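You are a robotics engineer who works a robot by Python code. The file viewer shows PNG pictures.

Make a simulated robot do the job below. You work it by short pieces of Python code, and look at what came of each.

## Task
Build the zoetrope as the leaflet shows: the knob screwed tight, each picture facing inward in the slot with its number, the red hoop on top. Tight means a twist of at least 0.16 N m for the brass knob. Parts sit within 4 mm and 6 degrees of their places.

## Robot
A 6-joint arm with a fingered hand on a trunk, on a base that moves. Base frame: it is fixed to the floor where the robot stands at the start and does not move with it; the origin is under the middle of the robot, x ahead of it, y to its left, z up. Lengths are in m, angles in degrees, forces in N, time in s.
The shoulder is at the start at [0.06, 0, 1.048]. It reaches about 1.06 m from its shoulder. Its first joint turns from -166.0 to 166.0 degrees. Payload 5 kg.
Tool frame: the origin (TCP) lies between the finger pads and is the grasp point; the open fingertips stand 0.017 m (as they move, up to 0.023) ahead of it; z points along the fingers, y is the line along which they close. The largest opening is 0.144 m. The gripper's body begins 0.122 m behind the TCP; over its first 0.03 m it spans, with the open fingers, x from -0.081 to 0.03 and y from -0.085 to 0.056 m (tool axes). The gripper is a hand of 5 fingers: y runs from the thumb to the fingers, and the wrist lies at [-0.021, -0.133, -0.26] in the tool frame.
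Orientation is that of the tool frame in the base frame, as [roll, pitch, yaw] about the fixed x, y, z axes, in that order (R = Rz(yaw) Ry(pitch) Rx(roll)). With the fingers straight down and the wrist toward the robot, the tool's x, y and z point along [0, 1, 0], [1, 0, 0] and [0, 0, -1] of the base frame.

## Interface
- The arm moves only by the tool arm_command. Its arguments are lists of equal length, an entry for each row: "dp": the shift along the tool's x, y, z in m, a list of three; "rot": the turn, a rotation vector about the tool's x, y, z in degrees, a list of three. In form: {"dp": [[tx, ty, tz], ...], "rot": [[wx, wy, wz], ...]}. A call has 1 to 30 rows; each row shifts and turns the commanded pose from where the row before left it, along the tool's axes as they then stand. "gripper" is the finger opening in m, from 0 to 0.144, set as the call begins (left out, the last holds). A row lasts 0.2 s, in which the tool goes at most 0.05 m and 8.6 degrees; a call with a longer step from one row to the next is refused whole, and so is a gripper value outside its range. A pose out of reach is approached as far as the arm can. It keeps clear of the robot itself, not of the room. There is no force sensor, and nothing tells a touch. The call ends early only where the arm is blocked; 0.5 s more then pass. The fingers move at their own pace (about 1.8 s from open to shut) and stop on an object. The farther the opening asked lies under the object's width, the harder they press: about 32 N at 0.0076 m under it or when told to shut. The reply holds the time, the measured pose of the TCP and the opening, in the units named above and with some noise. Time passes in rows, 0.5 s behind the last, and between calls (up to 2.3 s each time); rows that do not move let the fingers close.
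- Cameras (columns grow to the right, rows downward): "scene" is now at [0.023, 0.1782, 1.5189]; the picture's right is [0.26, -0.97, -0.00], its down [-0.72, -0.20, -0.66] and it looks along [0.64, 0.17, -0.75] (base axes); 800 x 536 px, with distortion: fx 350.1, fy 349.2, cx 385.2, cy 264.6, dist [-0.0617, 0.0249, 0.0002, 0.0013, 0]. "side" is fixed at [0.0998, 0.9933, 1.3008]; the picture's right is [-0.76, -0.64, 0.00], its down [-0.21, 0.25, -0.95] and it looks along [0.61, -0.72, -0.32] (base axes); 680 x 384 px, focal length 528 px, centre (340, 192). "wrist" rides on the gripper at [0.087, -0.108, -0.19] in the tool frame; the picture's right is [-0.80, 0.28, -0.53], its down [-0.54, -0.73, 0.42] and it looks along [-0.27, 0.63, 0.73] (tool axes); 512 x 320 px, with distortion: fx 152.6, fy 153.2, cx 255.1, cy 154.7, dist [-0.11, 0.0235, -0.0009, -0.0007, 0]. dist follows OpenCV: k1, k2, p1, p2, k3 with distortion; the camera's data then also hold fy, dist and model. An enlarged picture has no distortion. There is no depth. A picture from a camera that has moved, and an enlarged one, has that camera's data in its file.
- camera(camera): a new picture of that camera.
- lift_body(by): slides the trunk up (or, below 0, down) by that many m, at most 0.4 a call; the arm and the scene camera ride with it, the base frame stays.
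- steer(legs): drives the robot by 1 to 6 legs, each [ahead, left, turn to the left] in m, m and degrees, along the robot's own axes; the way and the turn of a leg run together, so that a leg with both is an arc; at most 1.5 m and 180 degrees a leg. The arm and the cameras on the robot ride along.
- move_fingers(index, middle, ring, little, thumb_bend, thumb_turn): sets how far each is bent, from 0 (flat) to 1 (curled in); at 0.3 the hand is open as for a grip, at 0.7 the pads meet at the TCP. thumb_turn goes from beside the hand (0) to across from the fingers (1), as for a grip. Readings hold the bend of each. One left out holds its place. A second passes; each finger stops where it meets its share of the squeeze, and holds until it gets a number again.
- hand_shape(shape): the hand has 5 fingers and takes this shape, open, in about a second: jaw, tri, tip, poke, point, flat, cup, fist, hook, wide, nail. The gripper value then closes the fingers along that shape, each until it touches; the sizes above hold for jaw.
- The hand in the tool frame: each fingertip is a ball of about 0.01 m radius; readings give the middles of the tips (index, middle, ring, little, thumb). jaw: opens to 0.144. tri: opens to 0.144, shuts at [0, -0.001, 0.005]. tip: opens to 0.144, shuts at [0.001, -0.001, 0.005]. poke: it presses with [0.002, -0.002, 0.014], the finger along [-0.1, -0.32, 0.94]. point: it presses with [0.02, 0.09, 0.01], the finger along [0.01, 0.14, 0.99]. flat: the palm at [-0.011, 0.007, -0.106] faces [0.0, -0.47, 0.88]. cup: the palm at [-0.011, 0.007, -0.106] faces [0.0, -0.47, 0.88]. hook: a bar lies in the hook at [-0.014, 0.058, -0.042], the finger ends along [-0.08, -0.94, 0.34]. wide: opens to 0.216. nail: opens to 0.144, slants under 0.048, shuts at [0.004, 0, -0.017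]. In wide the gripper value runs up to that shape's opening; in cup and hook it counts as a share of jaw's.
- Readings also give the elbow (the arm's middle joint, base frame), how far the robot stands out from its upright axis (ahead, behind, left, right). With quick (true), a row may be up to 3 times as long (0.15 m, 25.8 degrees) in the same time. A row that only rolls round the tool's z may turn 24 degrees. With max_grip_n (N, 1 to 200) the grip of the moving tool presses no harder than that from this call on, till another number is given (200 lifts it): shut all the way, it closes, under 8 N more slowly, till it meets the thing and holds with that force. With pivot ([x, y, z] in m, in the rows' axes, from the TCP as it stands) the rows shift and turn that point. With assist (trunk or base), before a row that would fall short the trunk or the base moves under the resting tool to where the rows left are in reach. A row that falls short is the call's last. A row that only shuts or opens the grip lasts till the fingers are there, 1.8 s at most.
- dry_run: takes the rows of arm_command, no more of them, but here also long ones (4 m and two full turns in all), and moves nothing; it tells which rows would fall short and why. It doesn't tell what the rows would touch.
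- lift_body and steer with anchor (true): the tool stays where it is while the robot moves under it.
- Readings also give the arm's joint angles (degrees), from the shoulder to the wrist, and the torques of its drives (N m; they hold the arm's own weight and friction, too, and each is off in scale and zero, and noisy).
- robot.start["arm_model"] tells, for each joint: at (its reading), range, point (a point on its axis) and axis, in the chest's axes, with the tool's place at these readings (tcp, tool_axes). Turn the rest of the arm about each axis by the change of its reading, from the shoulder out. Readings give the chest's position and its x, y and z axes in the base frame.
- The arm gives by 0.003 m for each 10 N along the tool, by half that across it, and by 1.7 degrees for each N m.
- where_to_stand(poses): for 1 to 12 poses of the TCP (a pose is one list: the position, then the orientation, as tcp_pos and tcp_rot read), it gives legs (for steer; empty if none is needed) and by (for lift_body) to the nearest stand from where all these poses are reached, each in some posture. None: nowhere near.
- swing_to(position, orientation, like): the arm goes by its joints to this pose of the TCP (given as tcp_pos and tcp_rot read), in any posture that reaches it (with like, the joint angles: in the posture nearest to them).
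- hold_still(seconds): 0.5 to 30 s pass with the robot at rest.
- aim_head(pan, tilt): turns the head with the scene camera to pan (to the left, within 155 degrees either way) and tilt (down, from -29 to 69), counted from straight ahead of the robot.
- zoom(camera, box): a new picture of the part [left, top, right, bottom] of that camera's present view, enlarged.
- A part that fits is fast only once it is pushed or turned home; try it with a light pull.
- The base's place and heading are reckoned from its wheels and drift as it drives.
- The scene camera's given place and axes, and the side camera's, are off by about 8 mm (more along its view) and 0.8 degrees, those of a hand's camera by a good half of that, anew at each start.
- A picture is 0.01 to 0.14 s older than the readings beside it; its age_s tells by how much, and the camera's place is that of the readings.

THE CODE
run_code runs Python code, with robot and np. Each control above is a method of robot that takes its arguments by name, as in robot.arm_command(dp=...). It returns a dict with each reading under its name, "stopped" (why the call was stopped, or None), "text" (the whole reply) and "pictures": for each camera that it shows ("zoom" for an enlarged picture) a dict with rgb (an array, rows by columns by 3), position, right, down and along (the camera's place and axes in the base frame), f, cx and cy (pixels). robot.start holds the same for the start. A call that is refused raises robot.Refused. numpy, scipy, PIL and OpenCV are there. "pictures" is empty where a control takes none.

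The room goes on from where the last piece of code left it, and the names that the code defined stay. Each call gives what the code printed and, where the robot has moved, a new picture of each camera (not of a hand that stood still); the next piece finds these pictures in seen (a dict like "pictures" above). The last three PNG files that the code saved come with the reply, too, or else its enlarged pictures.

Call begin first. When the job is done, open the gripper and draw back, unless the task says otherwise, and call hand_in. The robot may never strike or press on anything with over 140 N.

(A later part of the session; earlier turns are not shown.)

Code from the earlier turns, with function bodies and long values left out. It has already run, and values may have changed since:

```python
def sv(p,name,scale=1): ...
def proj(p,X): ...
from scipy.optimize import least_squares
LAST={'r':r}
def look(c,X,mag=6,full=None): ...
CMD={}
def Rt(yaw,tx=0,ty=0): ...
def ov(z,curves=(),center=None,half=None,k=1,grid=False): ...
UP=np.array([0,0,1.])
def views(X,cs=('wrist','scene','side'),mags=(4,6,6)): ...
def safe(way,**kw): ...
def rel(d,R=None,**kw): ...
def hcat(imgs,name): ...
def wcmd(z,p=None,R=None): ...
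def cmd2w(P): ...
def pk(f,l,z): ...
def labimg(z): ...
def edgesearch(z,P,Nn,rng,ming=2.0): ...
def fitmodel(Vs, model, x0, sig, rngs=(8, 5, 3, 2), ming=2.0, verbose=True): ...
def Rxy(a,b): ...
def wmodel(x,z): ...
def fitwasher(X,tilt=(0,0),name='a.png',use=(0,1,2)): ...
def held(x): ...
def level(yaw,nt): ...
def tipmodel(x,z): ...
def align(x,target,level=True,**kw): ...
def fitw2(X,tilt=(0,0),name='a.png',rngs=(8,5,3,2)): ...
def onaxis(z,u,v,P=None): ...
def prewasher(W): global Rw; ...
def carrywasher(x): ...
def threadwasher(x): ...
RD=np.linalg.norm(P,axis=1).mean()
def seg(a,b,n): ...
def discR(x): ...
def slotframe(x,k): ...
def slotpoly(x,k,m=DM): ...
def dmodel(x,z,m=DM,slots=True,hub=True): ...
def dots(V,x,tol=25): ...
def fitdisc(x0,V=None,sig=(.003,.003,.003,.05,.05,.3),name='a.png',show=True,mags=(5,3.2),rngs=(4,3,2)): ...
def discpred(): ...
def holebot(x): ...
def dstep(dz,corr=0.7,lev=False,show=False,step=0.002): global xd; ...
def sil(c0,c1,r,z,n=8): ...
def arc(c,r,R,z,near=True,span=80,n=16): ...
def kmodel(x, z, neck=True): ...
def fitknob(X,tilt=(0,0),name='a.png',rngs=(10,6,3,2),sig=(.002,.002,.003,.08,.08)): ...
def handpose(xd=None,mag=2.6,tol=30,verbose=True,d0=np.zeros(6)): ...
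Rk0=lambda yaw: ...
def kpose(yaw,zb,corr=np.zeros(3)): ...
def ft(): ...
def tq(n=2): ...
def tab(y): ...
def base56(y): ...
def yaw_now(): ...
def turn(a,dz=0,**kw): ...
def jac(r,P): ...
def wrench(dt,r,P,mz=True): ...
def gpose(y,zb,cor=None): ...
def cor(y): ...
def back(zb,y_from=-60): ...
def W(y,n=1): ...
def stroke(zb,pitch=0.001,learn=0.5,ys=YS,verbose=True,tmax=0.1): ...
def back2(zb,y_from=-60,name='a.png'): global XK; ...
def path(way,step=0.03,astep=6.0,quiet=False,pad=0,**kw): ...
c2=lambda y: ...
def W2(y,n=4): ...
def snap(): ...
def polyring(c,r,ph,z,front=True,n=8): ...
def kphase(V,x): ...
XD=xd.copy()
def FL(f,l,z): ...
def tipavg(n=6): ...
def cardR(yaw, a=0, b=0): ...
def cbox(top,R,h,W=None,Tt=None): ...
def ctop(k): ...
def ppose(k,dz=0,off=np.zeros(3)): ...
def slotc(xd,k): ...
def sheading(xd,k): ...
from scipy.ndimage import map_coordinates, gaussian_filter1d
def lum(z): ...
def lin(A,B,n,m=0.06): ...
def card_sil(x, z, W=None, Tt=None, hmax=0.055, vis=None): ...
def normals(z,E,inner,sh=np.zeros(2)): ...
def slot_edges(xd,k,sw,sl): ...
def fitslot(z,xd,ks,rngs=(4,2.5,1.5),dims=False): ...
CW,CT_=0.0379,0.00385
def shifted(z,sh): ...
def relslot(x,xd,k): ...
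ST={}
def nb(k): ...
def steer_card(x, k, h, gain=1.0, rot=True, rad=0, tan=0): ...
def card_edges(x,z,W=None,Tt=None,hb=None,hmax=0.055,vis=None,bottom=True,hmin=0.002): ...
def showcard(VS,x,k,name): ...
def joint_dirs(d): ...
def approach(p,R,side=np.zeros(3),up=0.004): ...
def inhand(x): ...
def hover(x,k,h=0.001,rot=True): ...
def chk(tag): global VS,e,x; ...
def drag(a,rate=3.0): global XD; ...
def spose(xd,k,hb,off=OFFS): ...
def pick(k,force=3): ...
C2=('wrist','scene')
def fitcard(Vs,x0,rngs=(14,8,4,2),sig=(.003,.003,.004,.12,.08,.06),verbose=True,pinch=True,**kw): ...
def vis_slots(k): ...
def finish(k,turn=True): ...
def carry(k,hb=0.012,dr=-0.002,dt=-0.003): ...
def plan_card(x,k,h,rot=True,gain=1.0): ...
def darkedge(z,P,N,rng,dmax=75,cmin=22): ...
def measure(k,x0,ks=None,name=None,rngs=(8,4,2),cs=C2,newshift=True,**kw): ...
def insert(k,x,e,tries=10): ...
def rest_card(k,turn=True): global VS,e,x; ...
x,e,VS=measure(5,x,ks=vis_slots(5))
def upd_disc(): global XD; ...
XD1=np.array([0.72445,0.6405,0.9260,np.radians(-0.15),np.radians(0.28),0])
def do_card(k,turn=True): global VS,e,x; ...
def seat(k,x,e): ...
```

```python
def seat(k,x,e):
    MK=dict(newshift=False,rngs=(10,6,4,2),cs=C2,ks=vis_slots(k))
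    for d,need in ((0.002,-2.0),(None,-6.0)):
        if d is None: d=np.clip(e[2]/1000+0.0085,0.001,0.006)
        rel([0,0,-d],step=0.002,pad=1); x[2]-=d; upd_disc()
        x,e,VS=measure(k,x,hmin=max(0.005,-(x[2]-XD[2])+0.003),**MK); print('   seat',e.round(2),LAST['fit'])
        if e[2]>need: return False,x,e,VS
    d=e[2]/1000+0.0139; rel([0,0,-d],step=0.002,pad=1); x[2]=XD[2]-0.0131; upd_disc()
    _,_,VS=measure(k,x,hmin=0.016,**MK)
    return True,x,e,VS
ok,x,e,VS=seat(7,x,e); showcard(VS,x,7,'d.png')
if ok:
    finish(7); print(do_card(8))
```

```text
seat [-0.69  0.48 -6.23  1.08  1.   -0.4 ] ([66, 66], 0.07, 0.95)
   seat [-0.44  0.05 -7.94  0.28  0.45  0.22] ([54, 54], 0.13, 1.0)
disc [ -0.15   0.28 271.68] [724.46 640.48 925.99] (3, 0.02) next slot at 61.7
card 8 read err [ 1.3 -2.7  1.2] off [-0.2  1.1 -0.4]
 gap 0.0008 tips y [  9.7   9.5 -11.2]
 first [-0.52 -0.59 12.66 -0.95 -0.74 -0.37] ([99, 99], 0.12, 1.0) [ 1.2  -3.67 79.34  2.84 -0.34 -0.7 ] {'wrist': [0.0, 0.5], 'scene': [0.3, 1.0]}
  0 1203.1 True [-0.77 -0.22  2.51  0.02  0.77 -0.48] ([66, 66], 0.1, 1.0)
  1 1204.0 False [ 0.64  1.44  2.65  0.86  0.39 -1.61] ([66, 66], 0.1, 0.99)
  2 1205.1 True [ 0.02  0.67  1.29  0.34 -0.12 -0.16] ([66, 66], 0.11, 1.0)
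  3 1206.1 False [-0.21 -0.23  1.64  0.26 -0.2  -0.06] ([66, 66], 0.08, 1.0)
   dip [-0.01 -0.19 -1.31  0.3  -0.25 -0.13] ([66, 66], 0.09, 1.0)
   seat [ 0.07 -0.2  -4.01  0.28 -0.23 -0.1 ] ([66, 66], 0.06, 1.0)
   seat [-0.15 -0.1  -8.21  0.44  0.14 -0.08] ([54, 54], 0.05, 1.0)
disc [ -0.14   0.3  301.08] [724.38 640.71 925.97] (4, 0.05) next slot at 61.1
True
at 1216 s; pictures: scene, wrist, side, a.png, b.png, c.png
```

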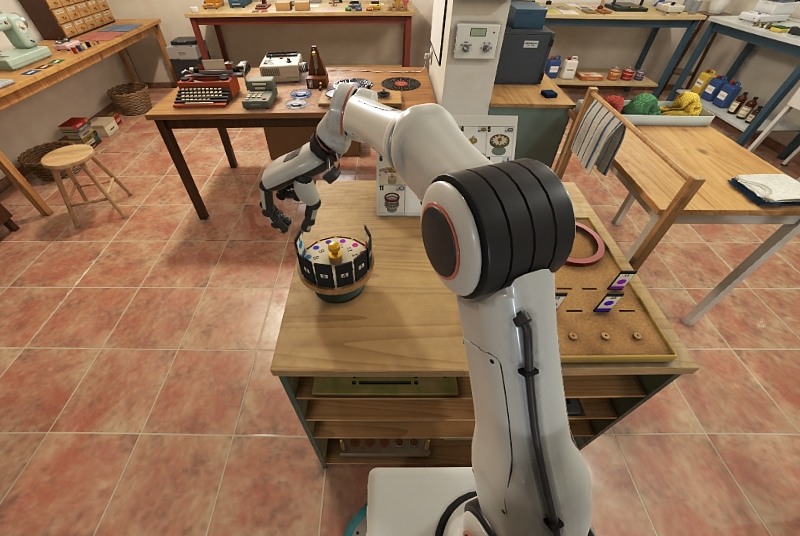

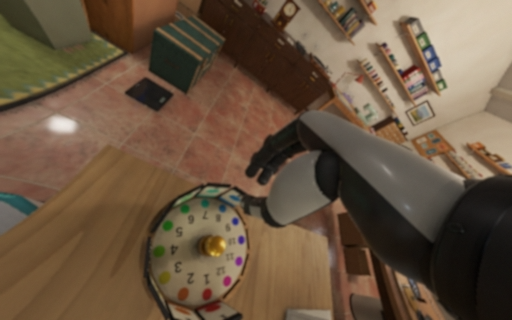

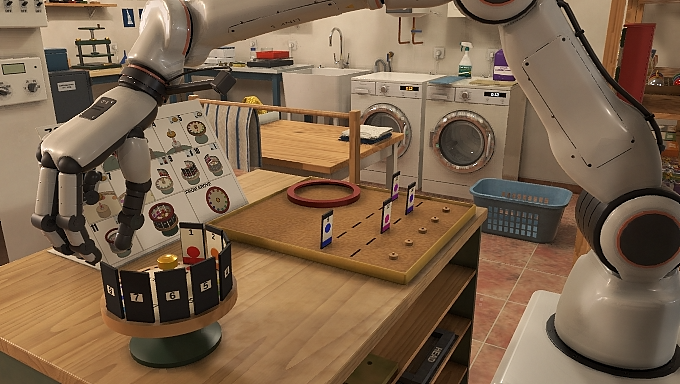

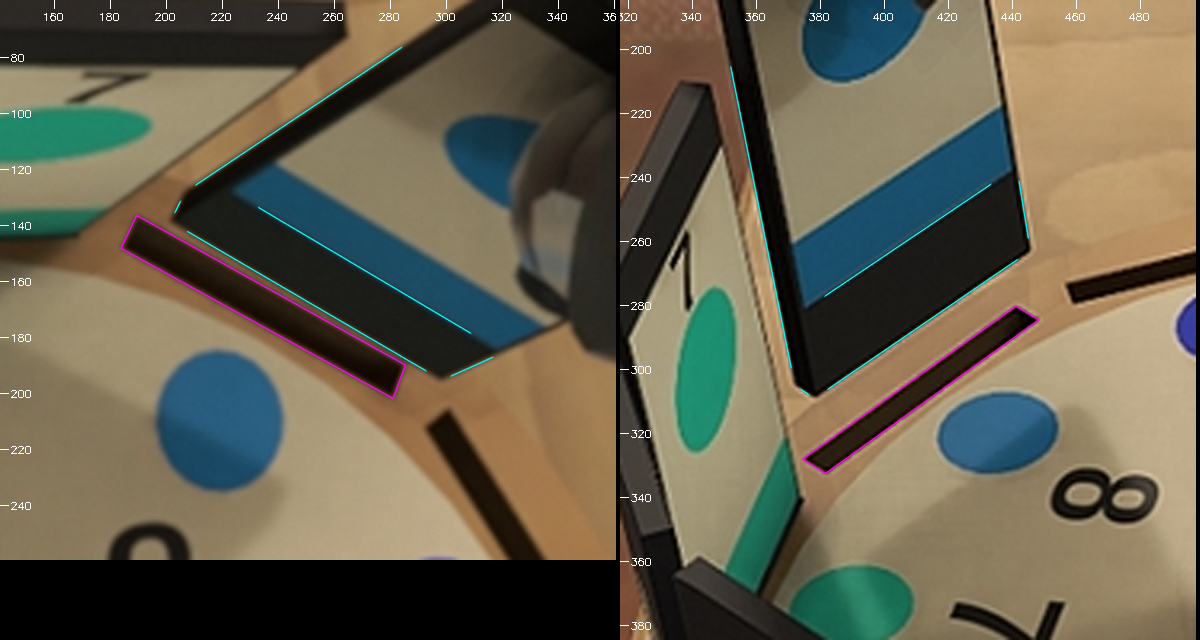

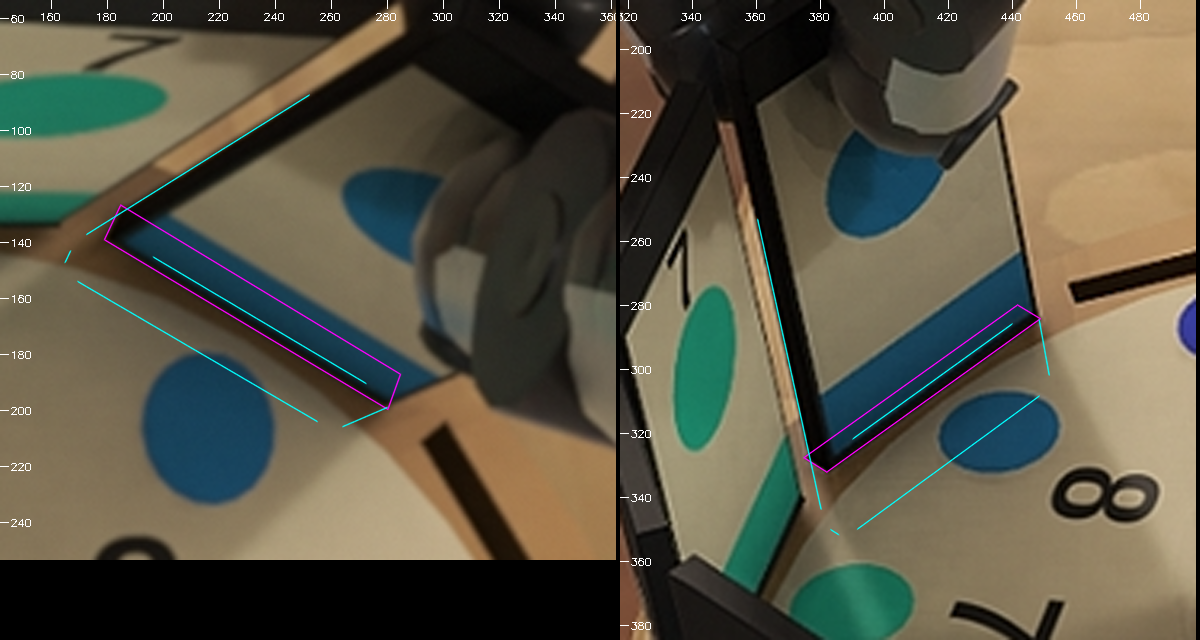

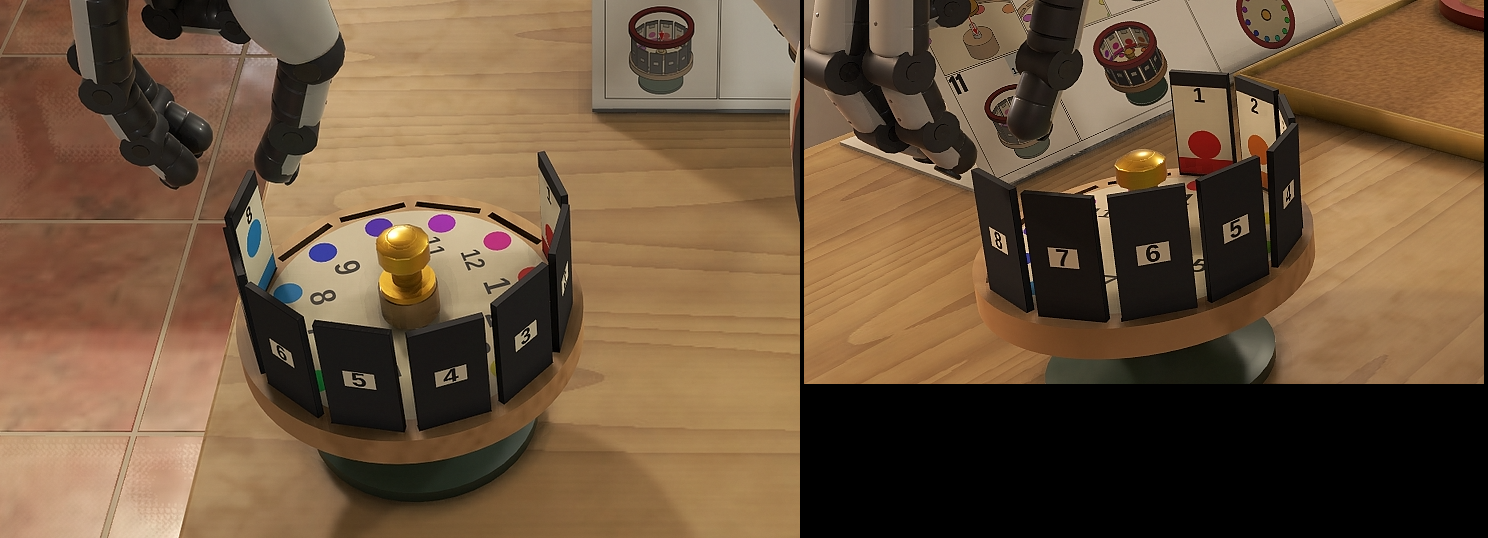

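```python
for k in (9,10,11):
    if not do_card(k): break
```

```text
card 9 read err [ 1.8 -1.5  1.3] off [-0.8 -0.1 -0.5]
 gap 0.0002 tips y [  8.9   8.1 -12.6]
 first [-1.06 -0.38  9.12 -2.11 -1.11  1.35] ([71, 99], 0.09, 1.0) [ 1.61 -3.76 83.1   2.39  0.93 -1.91] {'wrist': [-0.0, 0.6], 'scene': [0.1, 1.1]}
  0 1232.6 True [-0.08 -0.3   3.7   0.17  0.83 -0.66] ([66, 66], 0.12, 1.0)
   dip [-0.77  0.1  -2.56  0.29  0.95 -0.86] ([66, 66], 0.07, 1.0)
   seat [-0.78  0.31 -3.93  0.47  1.1  -0.85] ([66, 66], 0.14, 0.96)
   seat [-0.47  0.41 -8.5   0.46  1.05 -0.8 ] ([54, 54], 0.13, 1.0)
disc [ -0.14   0.28 330.22] [724.01 640.64 925.98] (4, 0.07) next slot at 60.2
card 10 read err [ 2.5 -3.2  1.8] off [-1.4  1.6 -1. ]
 gap 0.0004 tips y [  7.8   6.7 -15. ]
 first [-1.32 -4.81 11.5  -5.34 -1.71  0.97] ([82, 99], 0.18, 0.94) [-2.49 -4.64 80.92  1.76  0.45 -4.79] {'wrist': [0.0, 1.1], 'scene': [0.3, 1.1]}
  0 1264.6 True [-1.64  0.72  2.99  1.16  2.59 -1.61] ([66, 66], 0.11, 0.98)
  1 1265.7 True [-0.37  0.06  4.13  0.56  0.65 -0.22] ([66, 66], 0.15, 0.93)
  2 1266.6 True [-0.19  0.44  1.71 -0.15  0.05  0.09] ([66, 66], 0.11, 0.99)
   dip [-0.2   0.46  0.37 -2.37 -0.69 -3.56] ([66, 66], 0.14, 0.82)
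   up [-0.04  0.38  2.93 -2.81 -0.19 -2.87]
  3 1269.8 True [ 0.08  0.6   2.74 -0.19 -0.03 -0.42] ([66, 66], 0.1, 1.0)
  4 1270.8 False [ 0.16  0.03  1.53 -0.21 -0.13 -0.4 ] ([66, 66], 0.11, 0.95)
   dip [-0.47  0.06  1.04 -0.69 -0.17 -2.05] ([66, 66], 0.15, 0.77)
   up [ 0.41 -0.43  1.54 -1.45 -0.12 -1.16]
  5 1273.5 True [ 0.07 -1.79  2.65 -0.07 -0.04  0.34] ([66, 66], 0.1, 0.96)
  6 1274.3 False [ 0.21  0.23  2.46 -0.23 -0.26  0.46] ([66, 66], 0.11, 0.99)
   dip [-0.2   0.6   0.4  -2.3  -0.64 -3.01] ([66, 66], 0.13, 0.91)
   up [ 0.16 -0.3   1.94 -2.43  0.14 -2.08]
  7 1277.7 True [-0.25  0.74  2.97  0.21  0.03 -0.11] ([66, 66], 0.14, 0.83)
  8 1278.6 False [ 0.22 -0.12  1.93  0.21 -0.03 -0.12] ([66, 66], 0.14, 0.81)
   dip [-0.05  0.36  1.34 -0.13 -1.31 -1.61] ([66, 66], 0.13, 0.77)
   up [-0.1  -0.45  2.15 -0.73 -0.02 -0.54]
  9 1281.2 True [-0.32 -0.08  1.83 -0.22  0.18  0.08] ([66, 66], 0.12, 0.89)
   dip [-0.96  0.54 -1.69 -0.01  1.38 -0.27] ([66, 66], 0.16, 0.77)
   seat [-0.99  0.52 -3.68  0.07  1.01 -0.2 ] ([66, 66], 0.14, 0.77)
   seat [-0.84  0.74 -7.93  0.68  0.84 -0.27] ([54, 54], 0.13, 0.84)
disc [ -0.15   0.28 361.92] [724.17 640.92 925.98] (3, 0.02) next slot at 61.9
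card 11 read err [ 2.6 -3.1  3.5] off [-1.6  1.5 -2.7]
 gap 0.0008 tips y [  8.6   8.9 -13.1]
 first [-0.8  -4.73 13.21 -2.97 -2.03  1.  ] ([98, 99], 0.17, 0.99) [-2.09 -2.96 78.82  1.45  0.65 -2.48] {'wrist': [0.5, 0.7], 'scene': [0.5, 0.8]}
  0 1311.6 True [-0.48  1.53  4.98  0.52  2.23 -1.31] ([59, 49], 0.16, 0.79)
  1 1312.8 True [ 0.29 -1.77  1.52 -0.33 -0.4   0.73] ([66, 64], 0.11, 0.95)
  2 1313.9 False [ 0.16  0.54  2.23 -0.14 -0.33  0.43] ([60, 55], 0.13, 0.82)
   dip [-0.51  0.83 -0.36 -1.3   0.36 -2.78] ([66, 65], 0.13, 0.78)
   up [-0.75  0.9   3.34 -1.69  0.44 -2.74]
  3 1316.9 True [-0.67  0.94  3.09  0.51  0.3  -0.68] ([60, 62], 0.12, 0.8)
  4 1317.8 True [ 1.52 -0.22 -0.21 -0.49 -1.51 -0.24] ([66, 64], 0.14, 0.7)
  5 1319.3 True [-0.77  0.58  1.25  0.17  1.14 -0.07] ([66, 66], 0.1, 1.0)
  6 1320.3 False [-0.03  0.76  2.08  0.28  1.36 -0.15] ([66, 64], 0.12, 0.95)
  7 1321.1 False [ 0.4  -0.77  1.98  0.27  1.42 -0.16] ([66, 66], 0.12, 1.0)
  8 1322.1 True [-0.12 -0.25  1.28 -0.27  0.03  0.02] ([66, 66], 0.12, 1.0)
   dip [-0.66  0.25 -1.83 -0.24  0.1  -0.13] ([66, 66], 0.08, 1.0)
   seat [-0.49  0.14 -3.08 -0.29  0.24  0.02] ([66, 66], 0.08, 1.0)
   seat [-0.63  0.58 -9.43 -0.08  0.61  0.21] ([54, 54], 0.1, 1.0)
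disc [ -0.15   0.29 392.57] [724.28 640.86 925.99] (2, 0.05) next slot at 62.6
at 1332 s; pictures: scene, wrist, side, a.png, b.png, c.png
```

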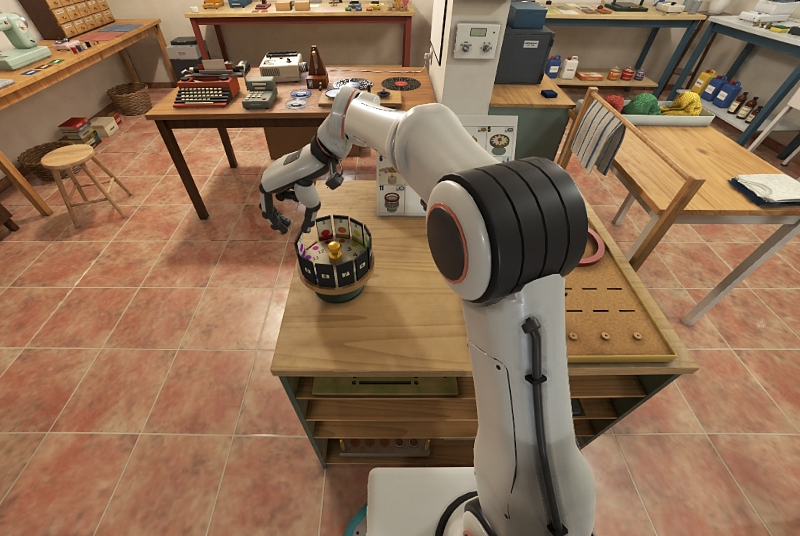

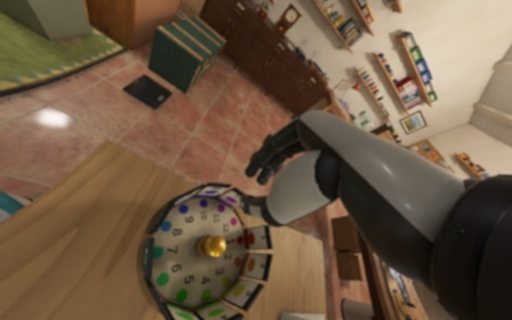

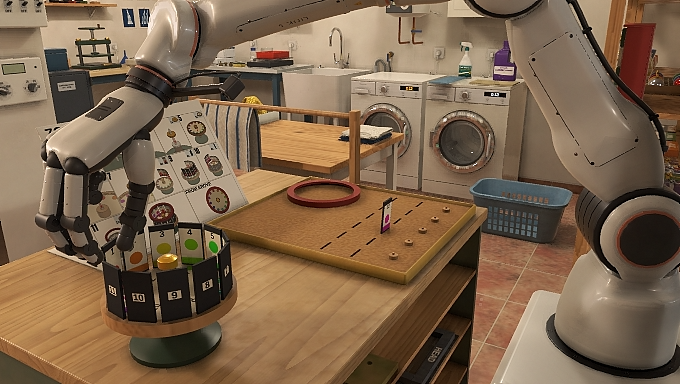

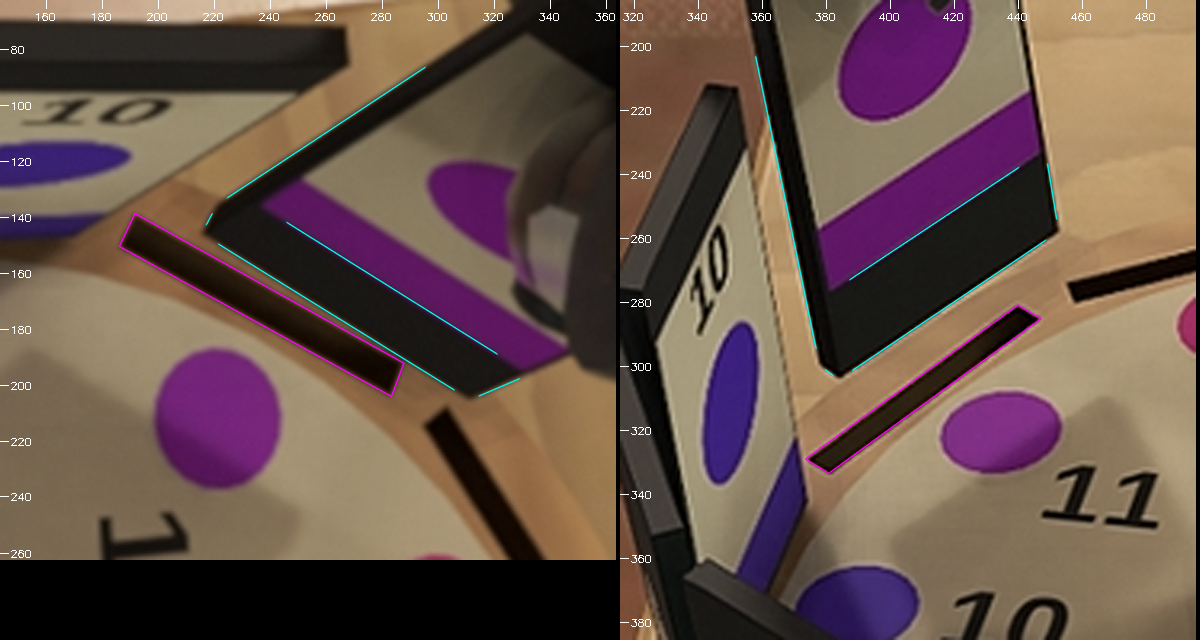

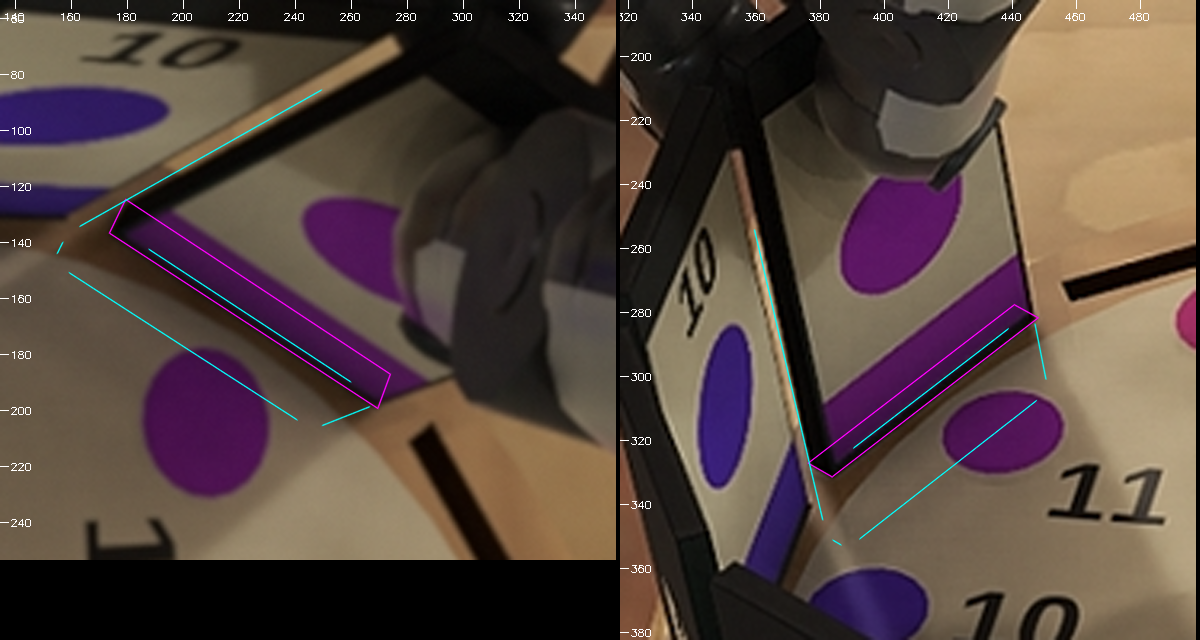

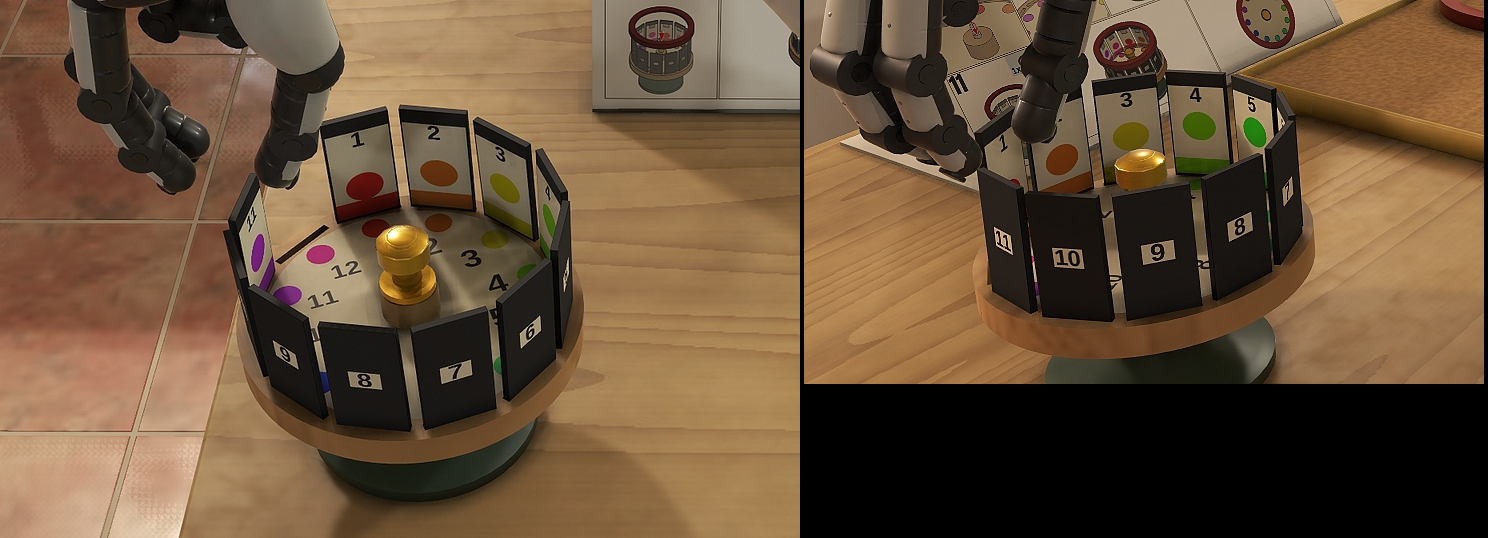

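```python
BIAS=np.array([0.00005,-0.0002,0])
pick(12); x0=carry(12,hb=0.083,dr=0.0,dt=-0.001); upd_disc()
def measure_high(k,x0):
    X=x0[:3]+UP*0.015
    V=views(X,cs=C2,mags=(6,6)); h=handpose(verbose=False,mag=2.8); LAST['hp']=h; V[0]=wcmd(V[0],*h)
    VS=[shifted(z,ST[z['cam']]) for z in V]; best=None
    for d in (0,-1,1):
        xi=x0.copy(); xi[:3]+=slotframe(XD,k)@np.array([0,0.002*d,0])
        x=fitcard(VS,xi,rngs=(16,10,6,4,2),verbose=False); f=LAST['fit']; sc=sum(f[0])*f[2]
        if best is None or sc>best[0]: best=(sc,x,f)
    x=best[1]; print(relslot(x,XD,k).round(2),best[2],inhand(x))
    hcat([ov(z,[(c,1) for c in card_edges(x,z)[0]],X,(130,130),2.6,True) for z in VS],'a.png'); return x
x0[:3]=slotc(XD,12)+UP*0.083
x=measure_high(12,x0)
```

```text
card 12 read err [ 2.9 -3.6  2.3] off [-1.8  2.  -1.5]
 gap 0.0 tips y [ 10.2   9.  -11.3]
[ 0.75 -1.76 83.63 -4.08  0.29  1.74] ([99, 77], 0.14, 0.86) [-2.57 -4.55 79.57  3.7   0.96 -3.55]
at 1350 s; pictures: scene, wrist, side, a.png
```

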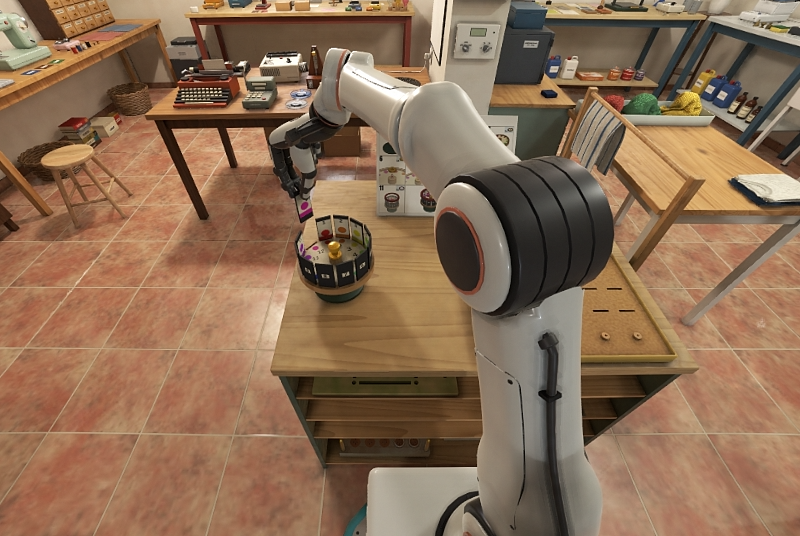

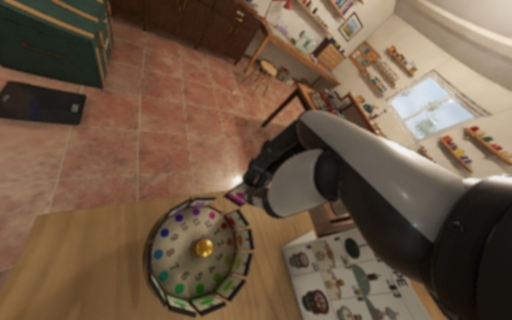

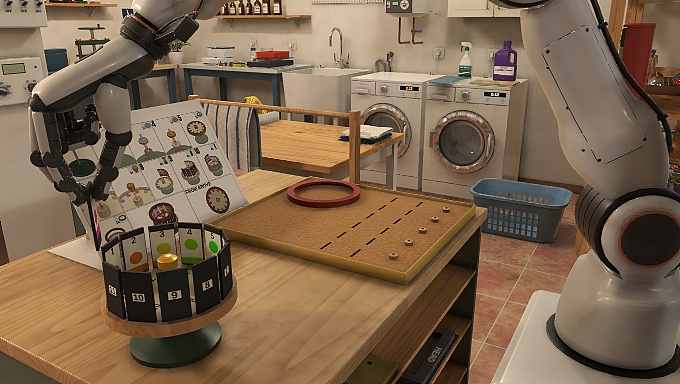

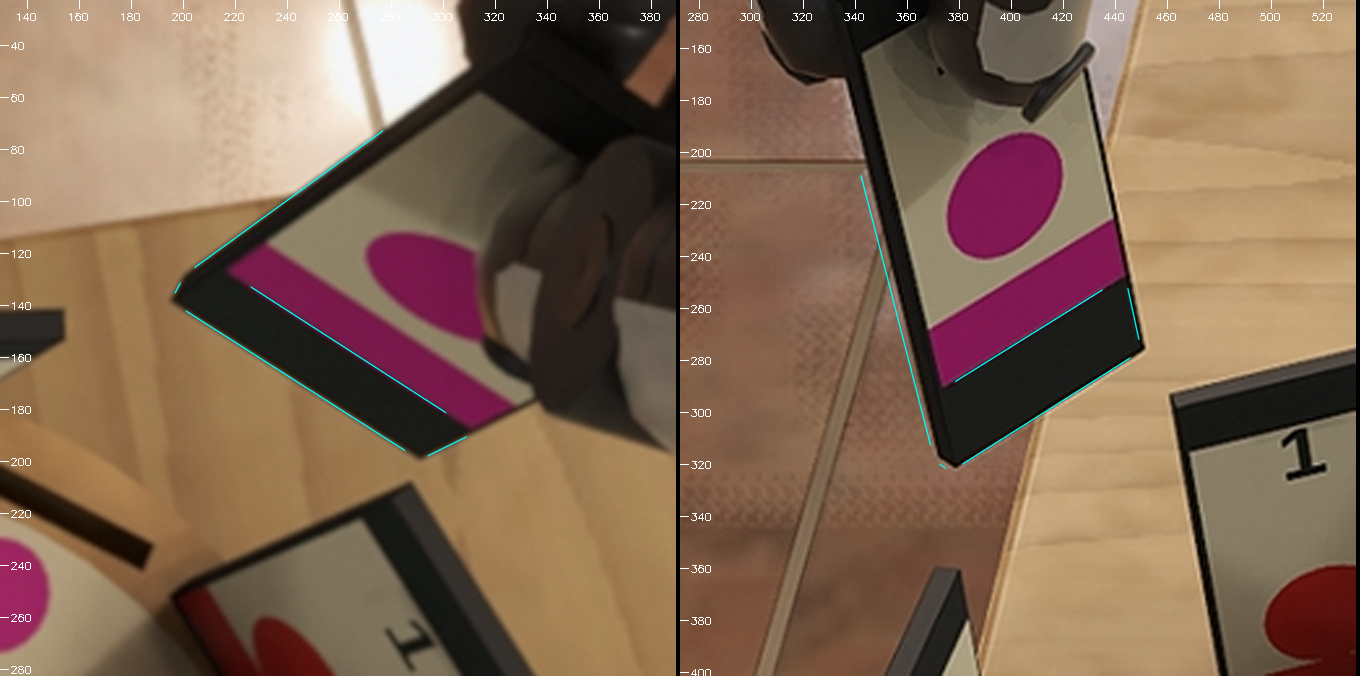

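```python
p,R,xn=plan_card(x,12,0.080); Rs=slotframe(XD,12); p=p+Rs[:,0]*0.001
path([(p,R)],step=0.003,astep=2,quiet=True,pad=1)
path([(p-UP*0.067,R)],step=0.006,quiet=True,pad=1); xn[:3]+=Rs[:,0]*0.001-UP*0.067
upd_disc(); print(LAST['dots'],np.degrees(XD[5]).round(2))
x,e,VS=measure(12,xn,ks=[12],rngs=(16,10,6,4,2),bottom=True,cs=C2); print(' first',e.round(2),LAST['fit'],inhand(x),{c:ST[c].round(1).tolist() for c in C2})
showcard(VS,x,12,'a.png')
if min(LAST['fit'][0])>=55 and LAST['fit'][2]>=0.8 and 7<e[2]<17:
    print(rest_card(12,turn=False))
```

```text
(2, 0.03) 392.75
 first [-0.41 -0.15 15.77  0.19  0.1  -0.38] ([99, 94], 0.16, 0.93) [-1.54 -5.42 77.05  3.73  0.75 -3.22] {'wrist': [0.6, 0.6], 'scene': [0.6, 0.9]}
  0 1354.6 False [-0.37  0.04  0.19  0.76  0.88 -1.12] ([66, 65], 0.2, 0.78)
   dip [-0.69  0.31 -1.38  0.79  1.29 -1.47] ([66, 66], 0.11, 0.99)
   seat [-0.64  0.34 -3.7   0.73  0.97 -1.83] ([66, 66], 0.16, 1.0)
   seat [-1.03  0.55 -8.46  0.8   0.83 -1.09] ([54, 54], 0.08, 1.0)
disc [ -0.15   0.28 391.18] [723.94 641.02 925.98] (3, 0.08) next slot at 31.2
True
at 1361 s; pictures: scene, wrist, side, a.png, b.png, c.png
```

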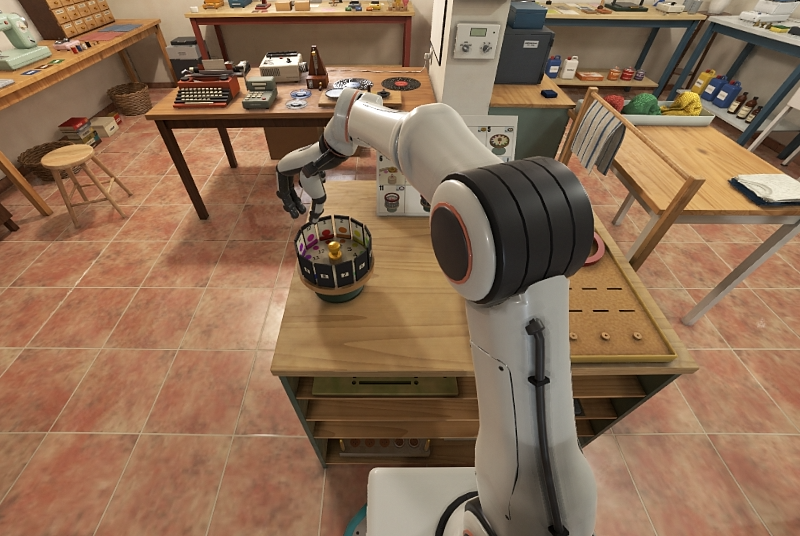

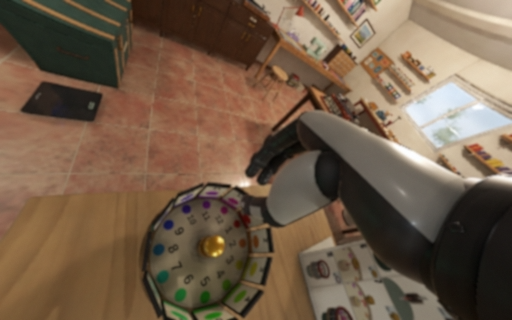

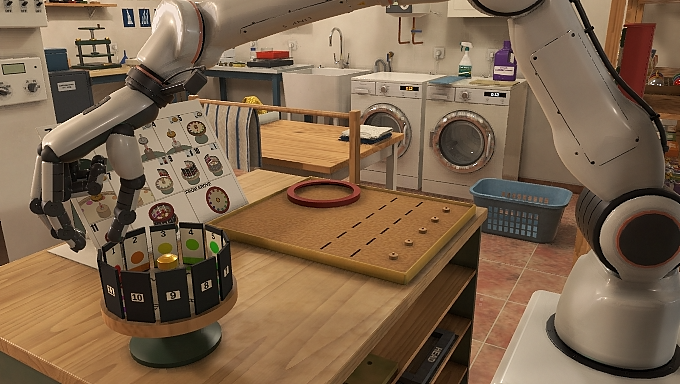

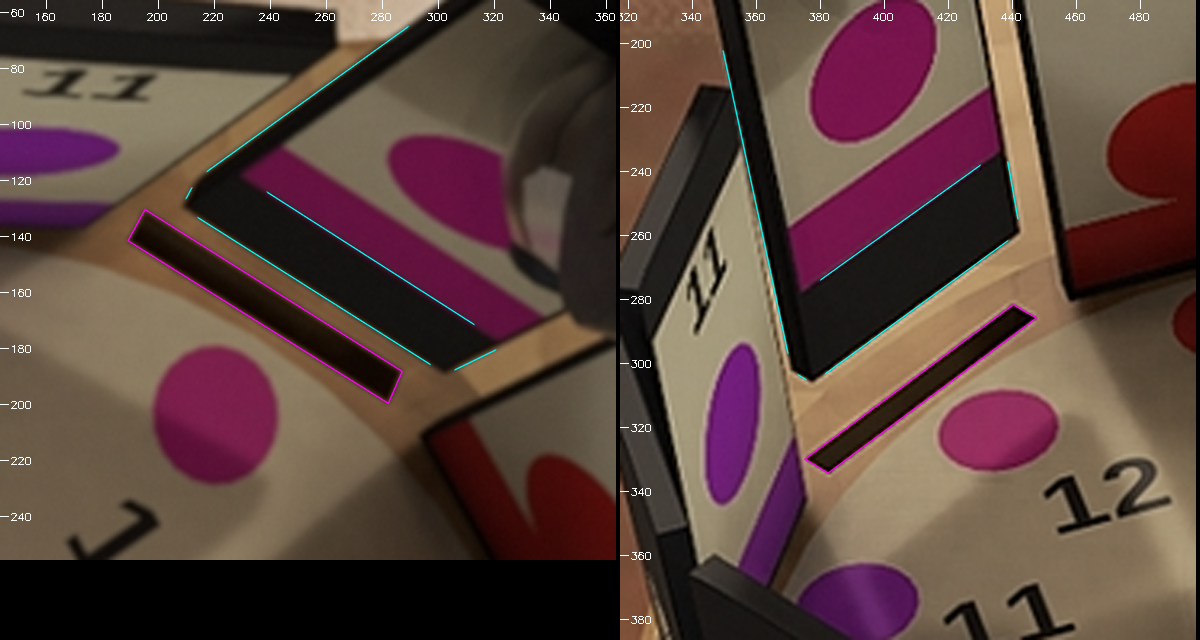

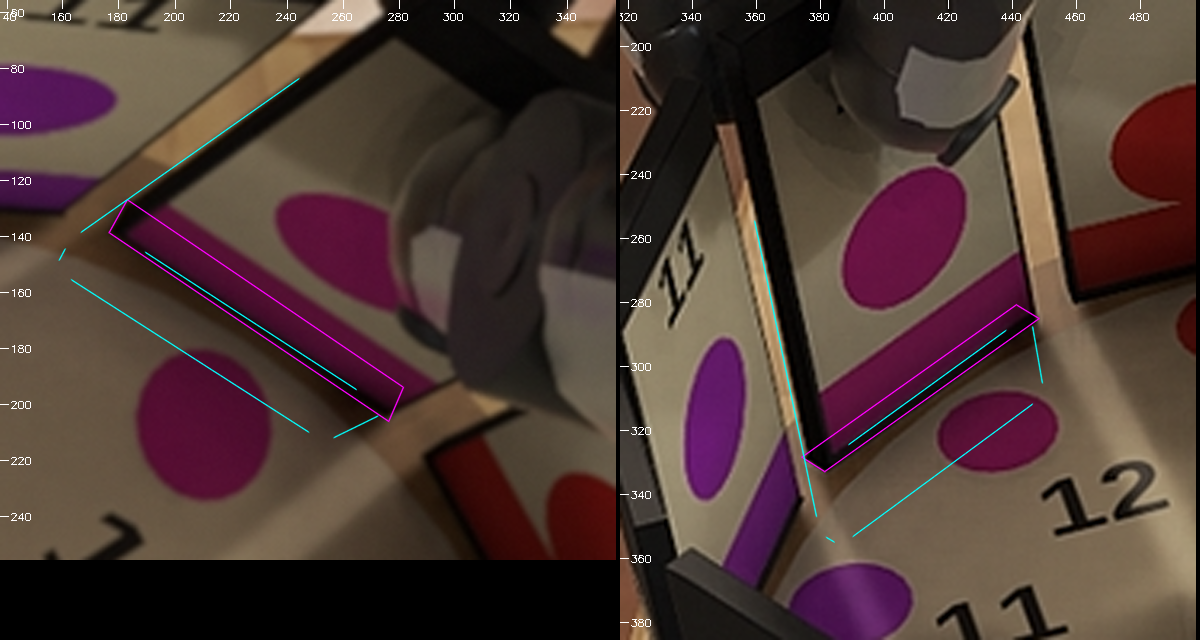

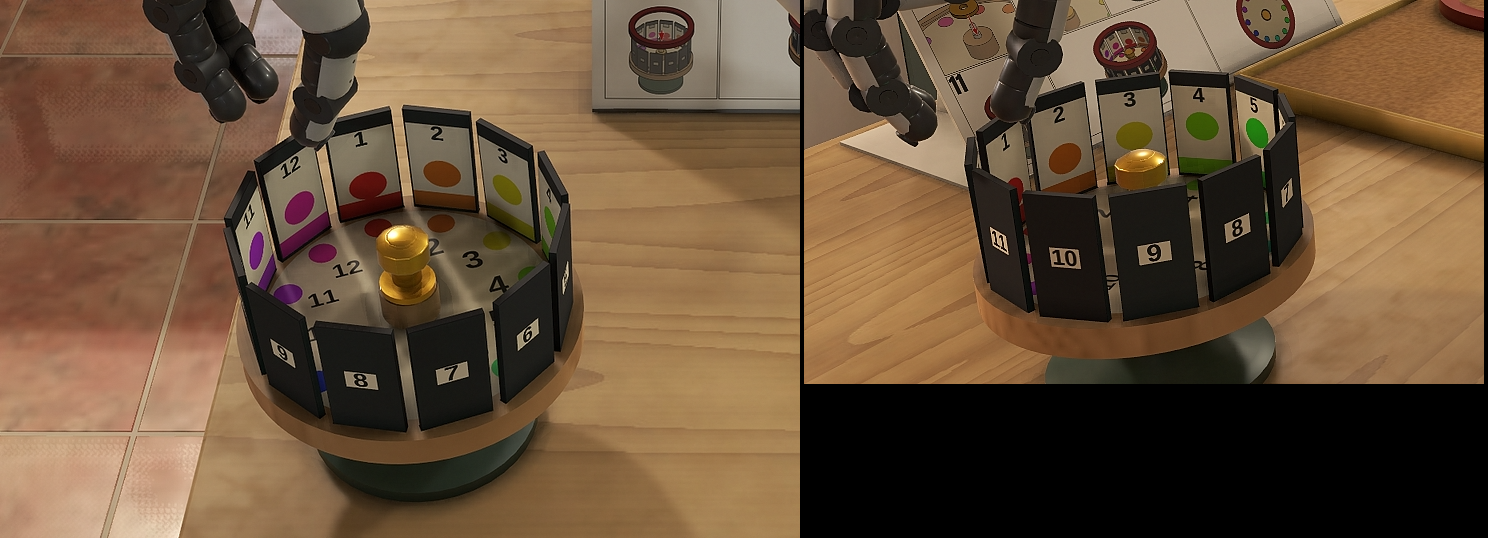

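```python
safe([(CMD['p']+UP*0.06,CMD['R']),(FL(0.80,0.22,1.12),Rt(60))],quiet=True,pad=2)
upd_disc(); print(LAST['dots'],(XD[:3]*1000).round(2),np.degrees(XD[3:]).round(2))
V=views(XD[:3]+UP*0.04,cs=('scene','side'),mags=(6,3.2))
C=[]
for k in range(1,13):
    R=cardR(np.radians(sheading(XD,k))); top=slotc(XD,k)+UP*0.071
    C.append((np.array([top+R@np.array([i*CW/2,j*CT_/2,0]) for i,j in ((-1,-1),(1,-1),(1,1),(-1,1),(-1,-1))]),1))
hcat([ov(V[0],C,XD[:3]+UP*0.04,(270,260),1.7),ov(V[1],C,XD[:3]+UP*0.04,(250,190),1.9)],'a.png')
safe([(FL(0.74,0.40,1.14),Rt(0))],quiet=True,pad=2)
HC=np.array([0.99,0.03,0.865])
Vh=views(HC,cs=('scene','side'),mags=(6,6)); hcat([ov(Vh[0],[],HC,(300,200),1.6,True),ov(Vh[1],[],HC,(280,130),1.6,True)],'b.png')
z3=look('side',FL(1.11,0.43,0.90),6); sv(z3,'c.png',2)
```

```text
(3, 0.07) [723.94 641.06 925.98] [ -0.15   0.28 391.15]
at 1368 s; pictures: scene, wrist, side, a.png, b.png, c.png
```

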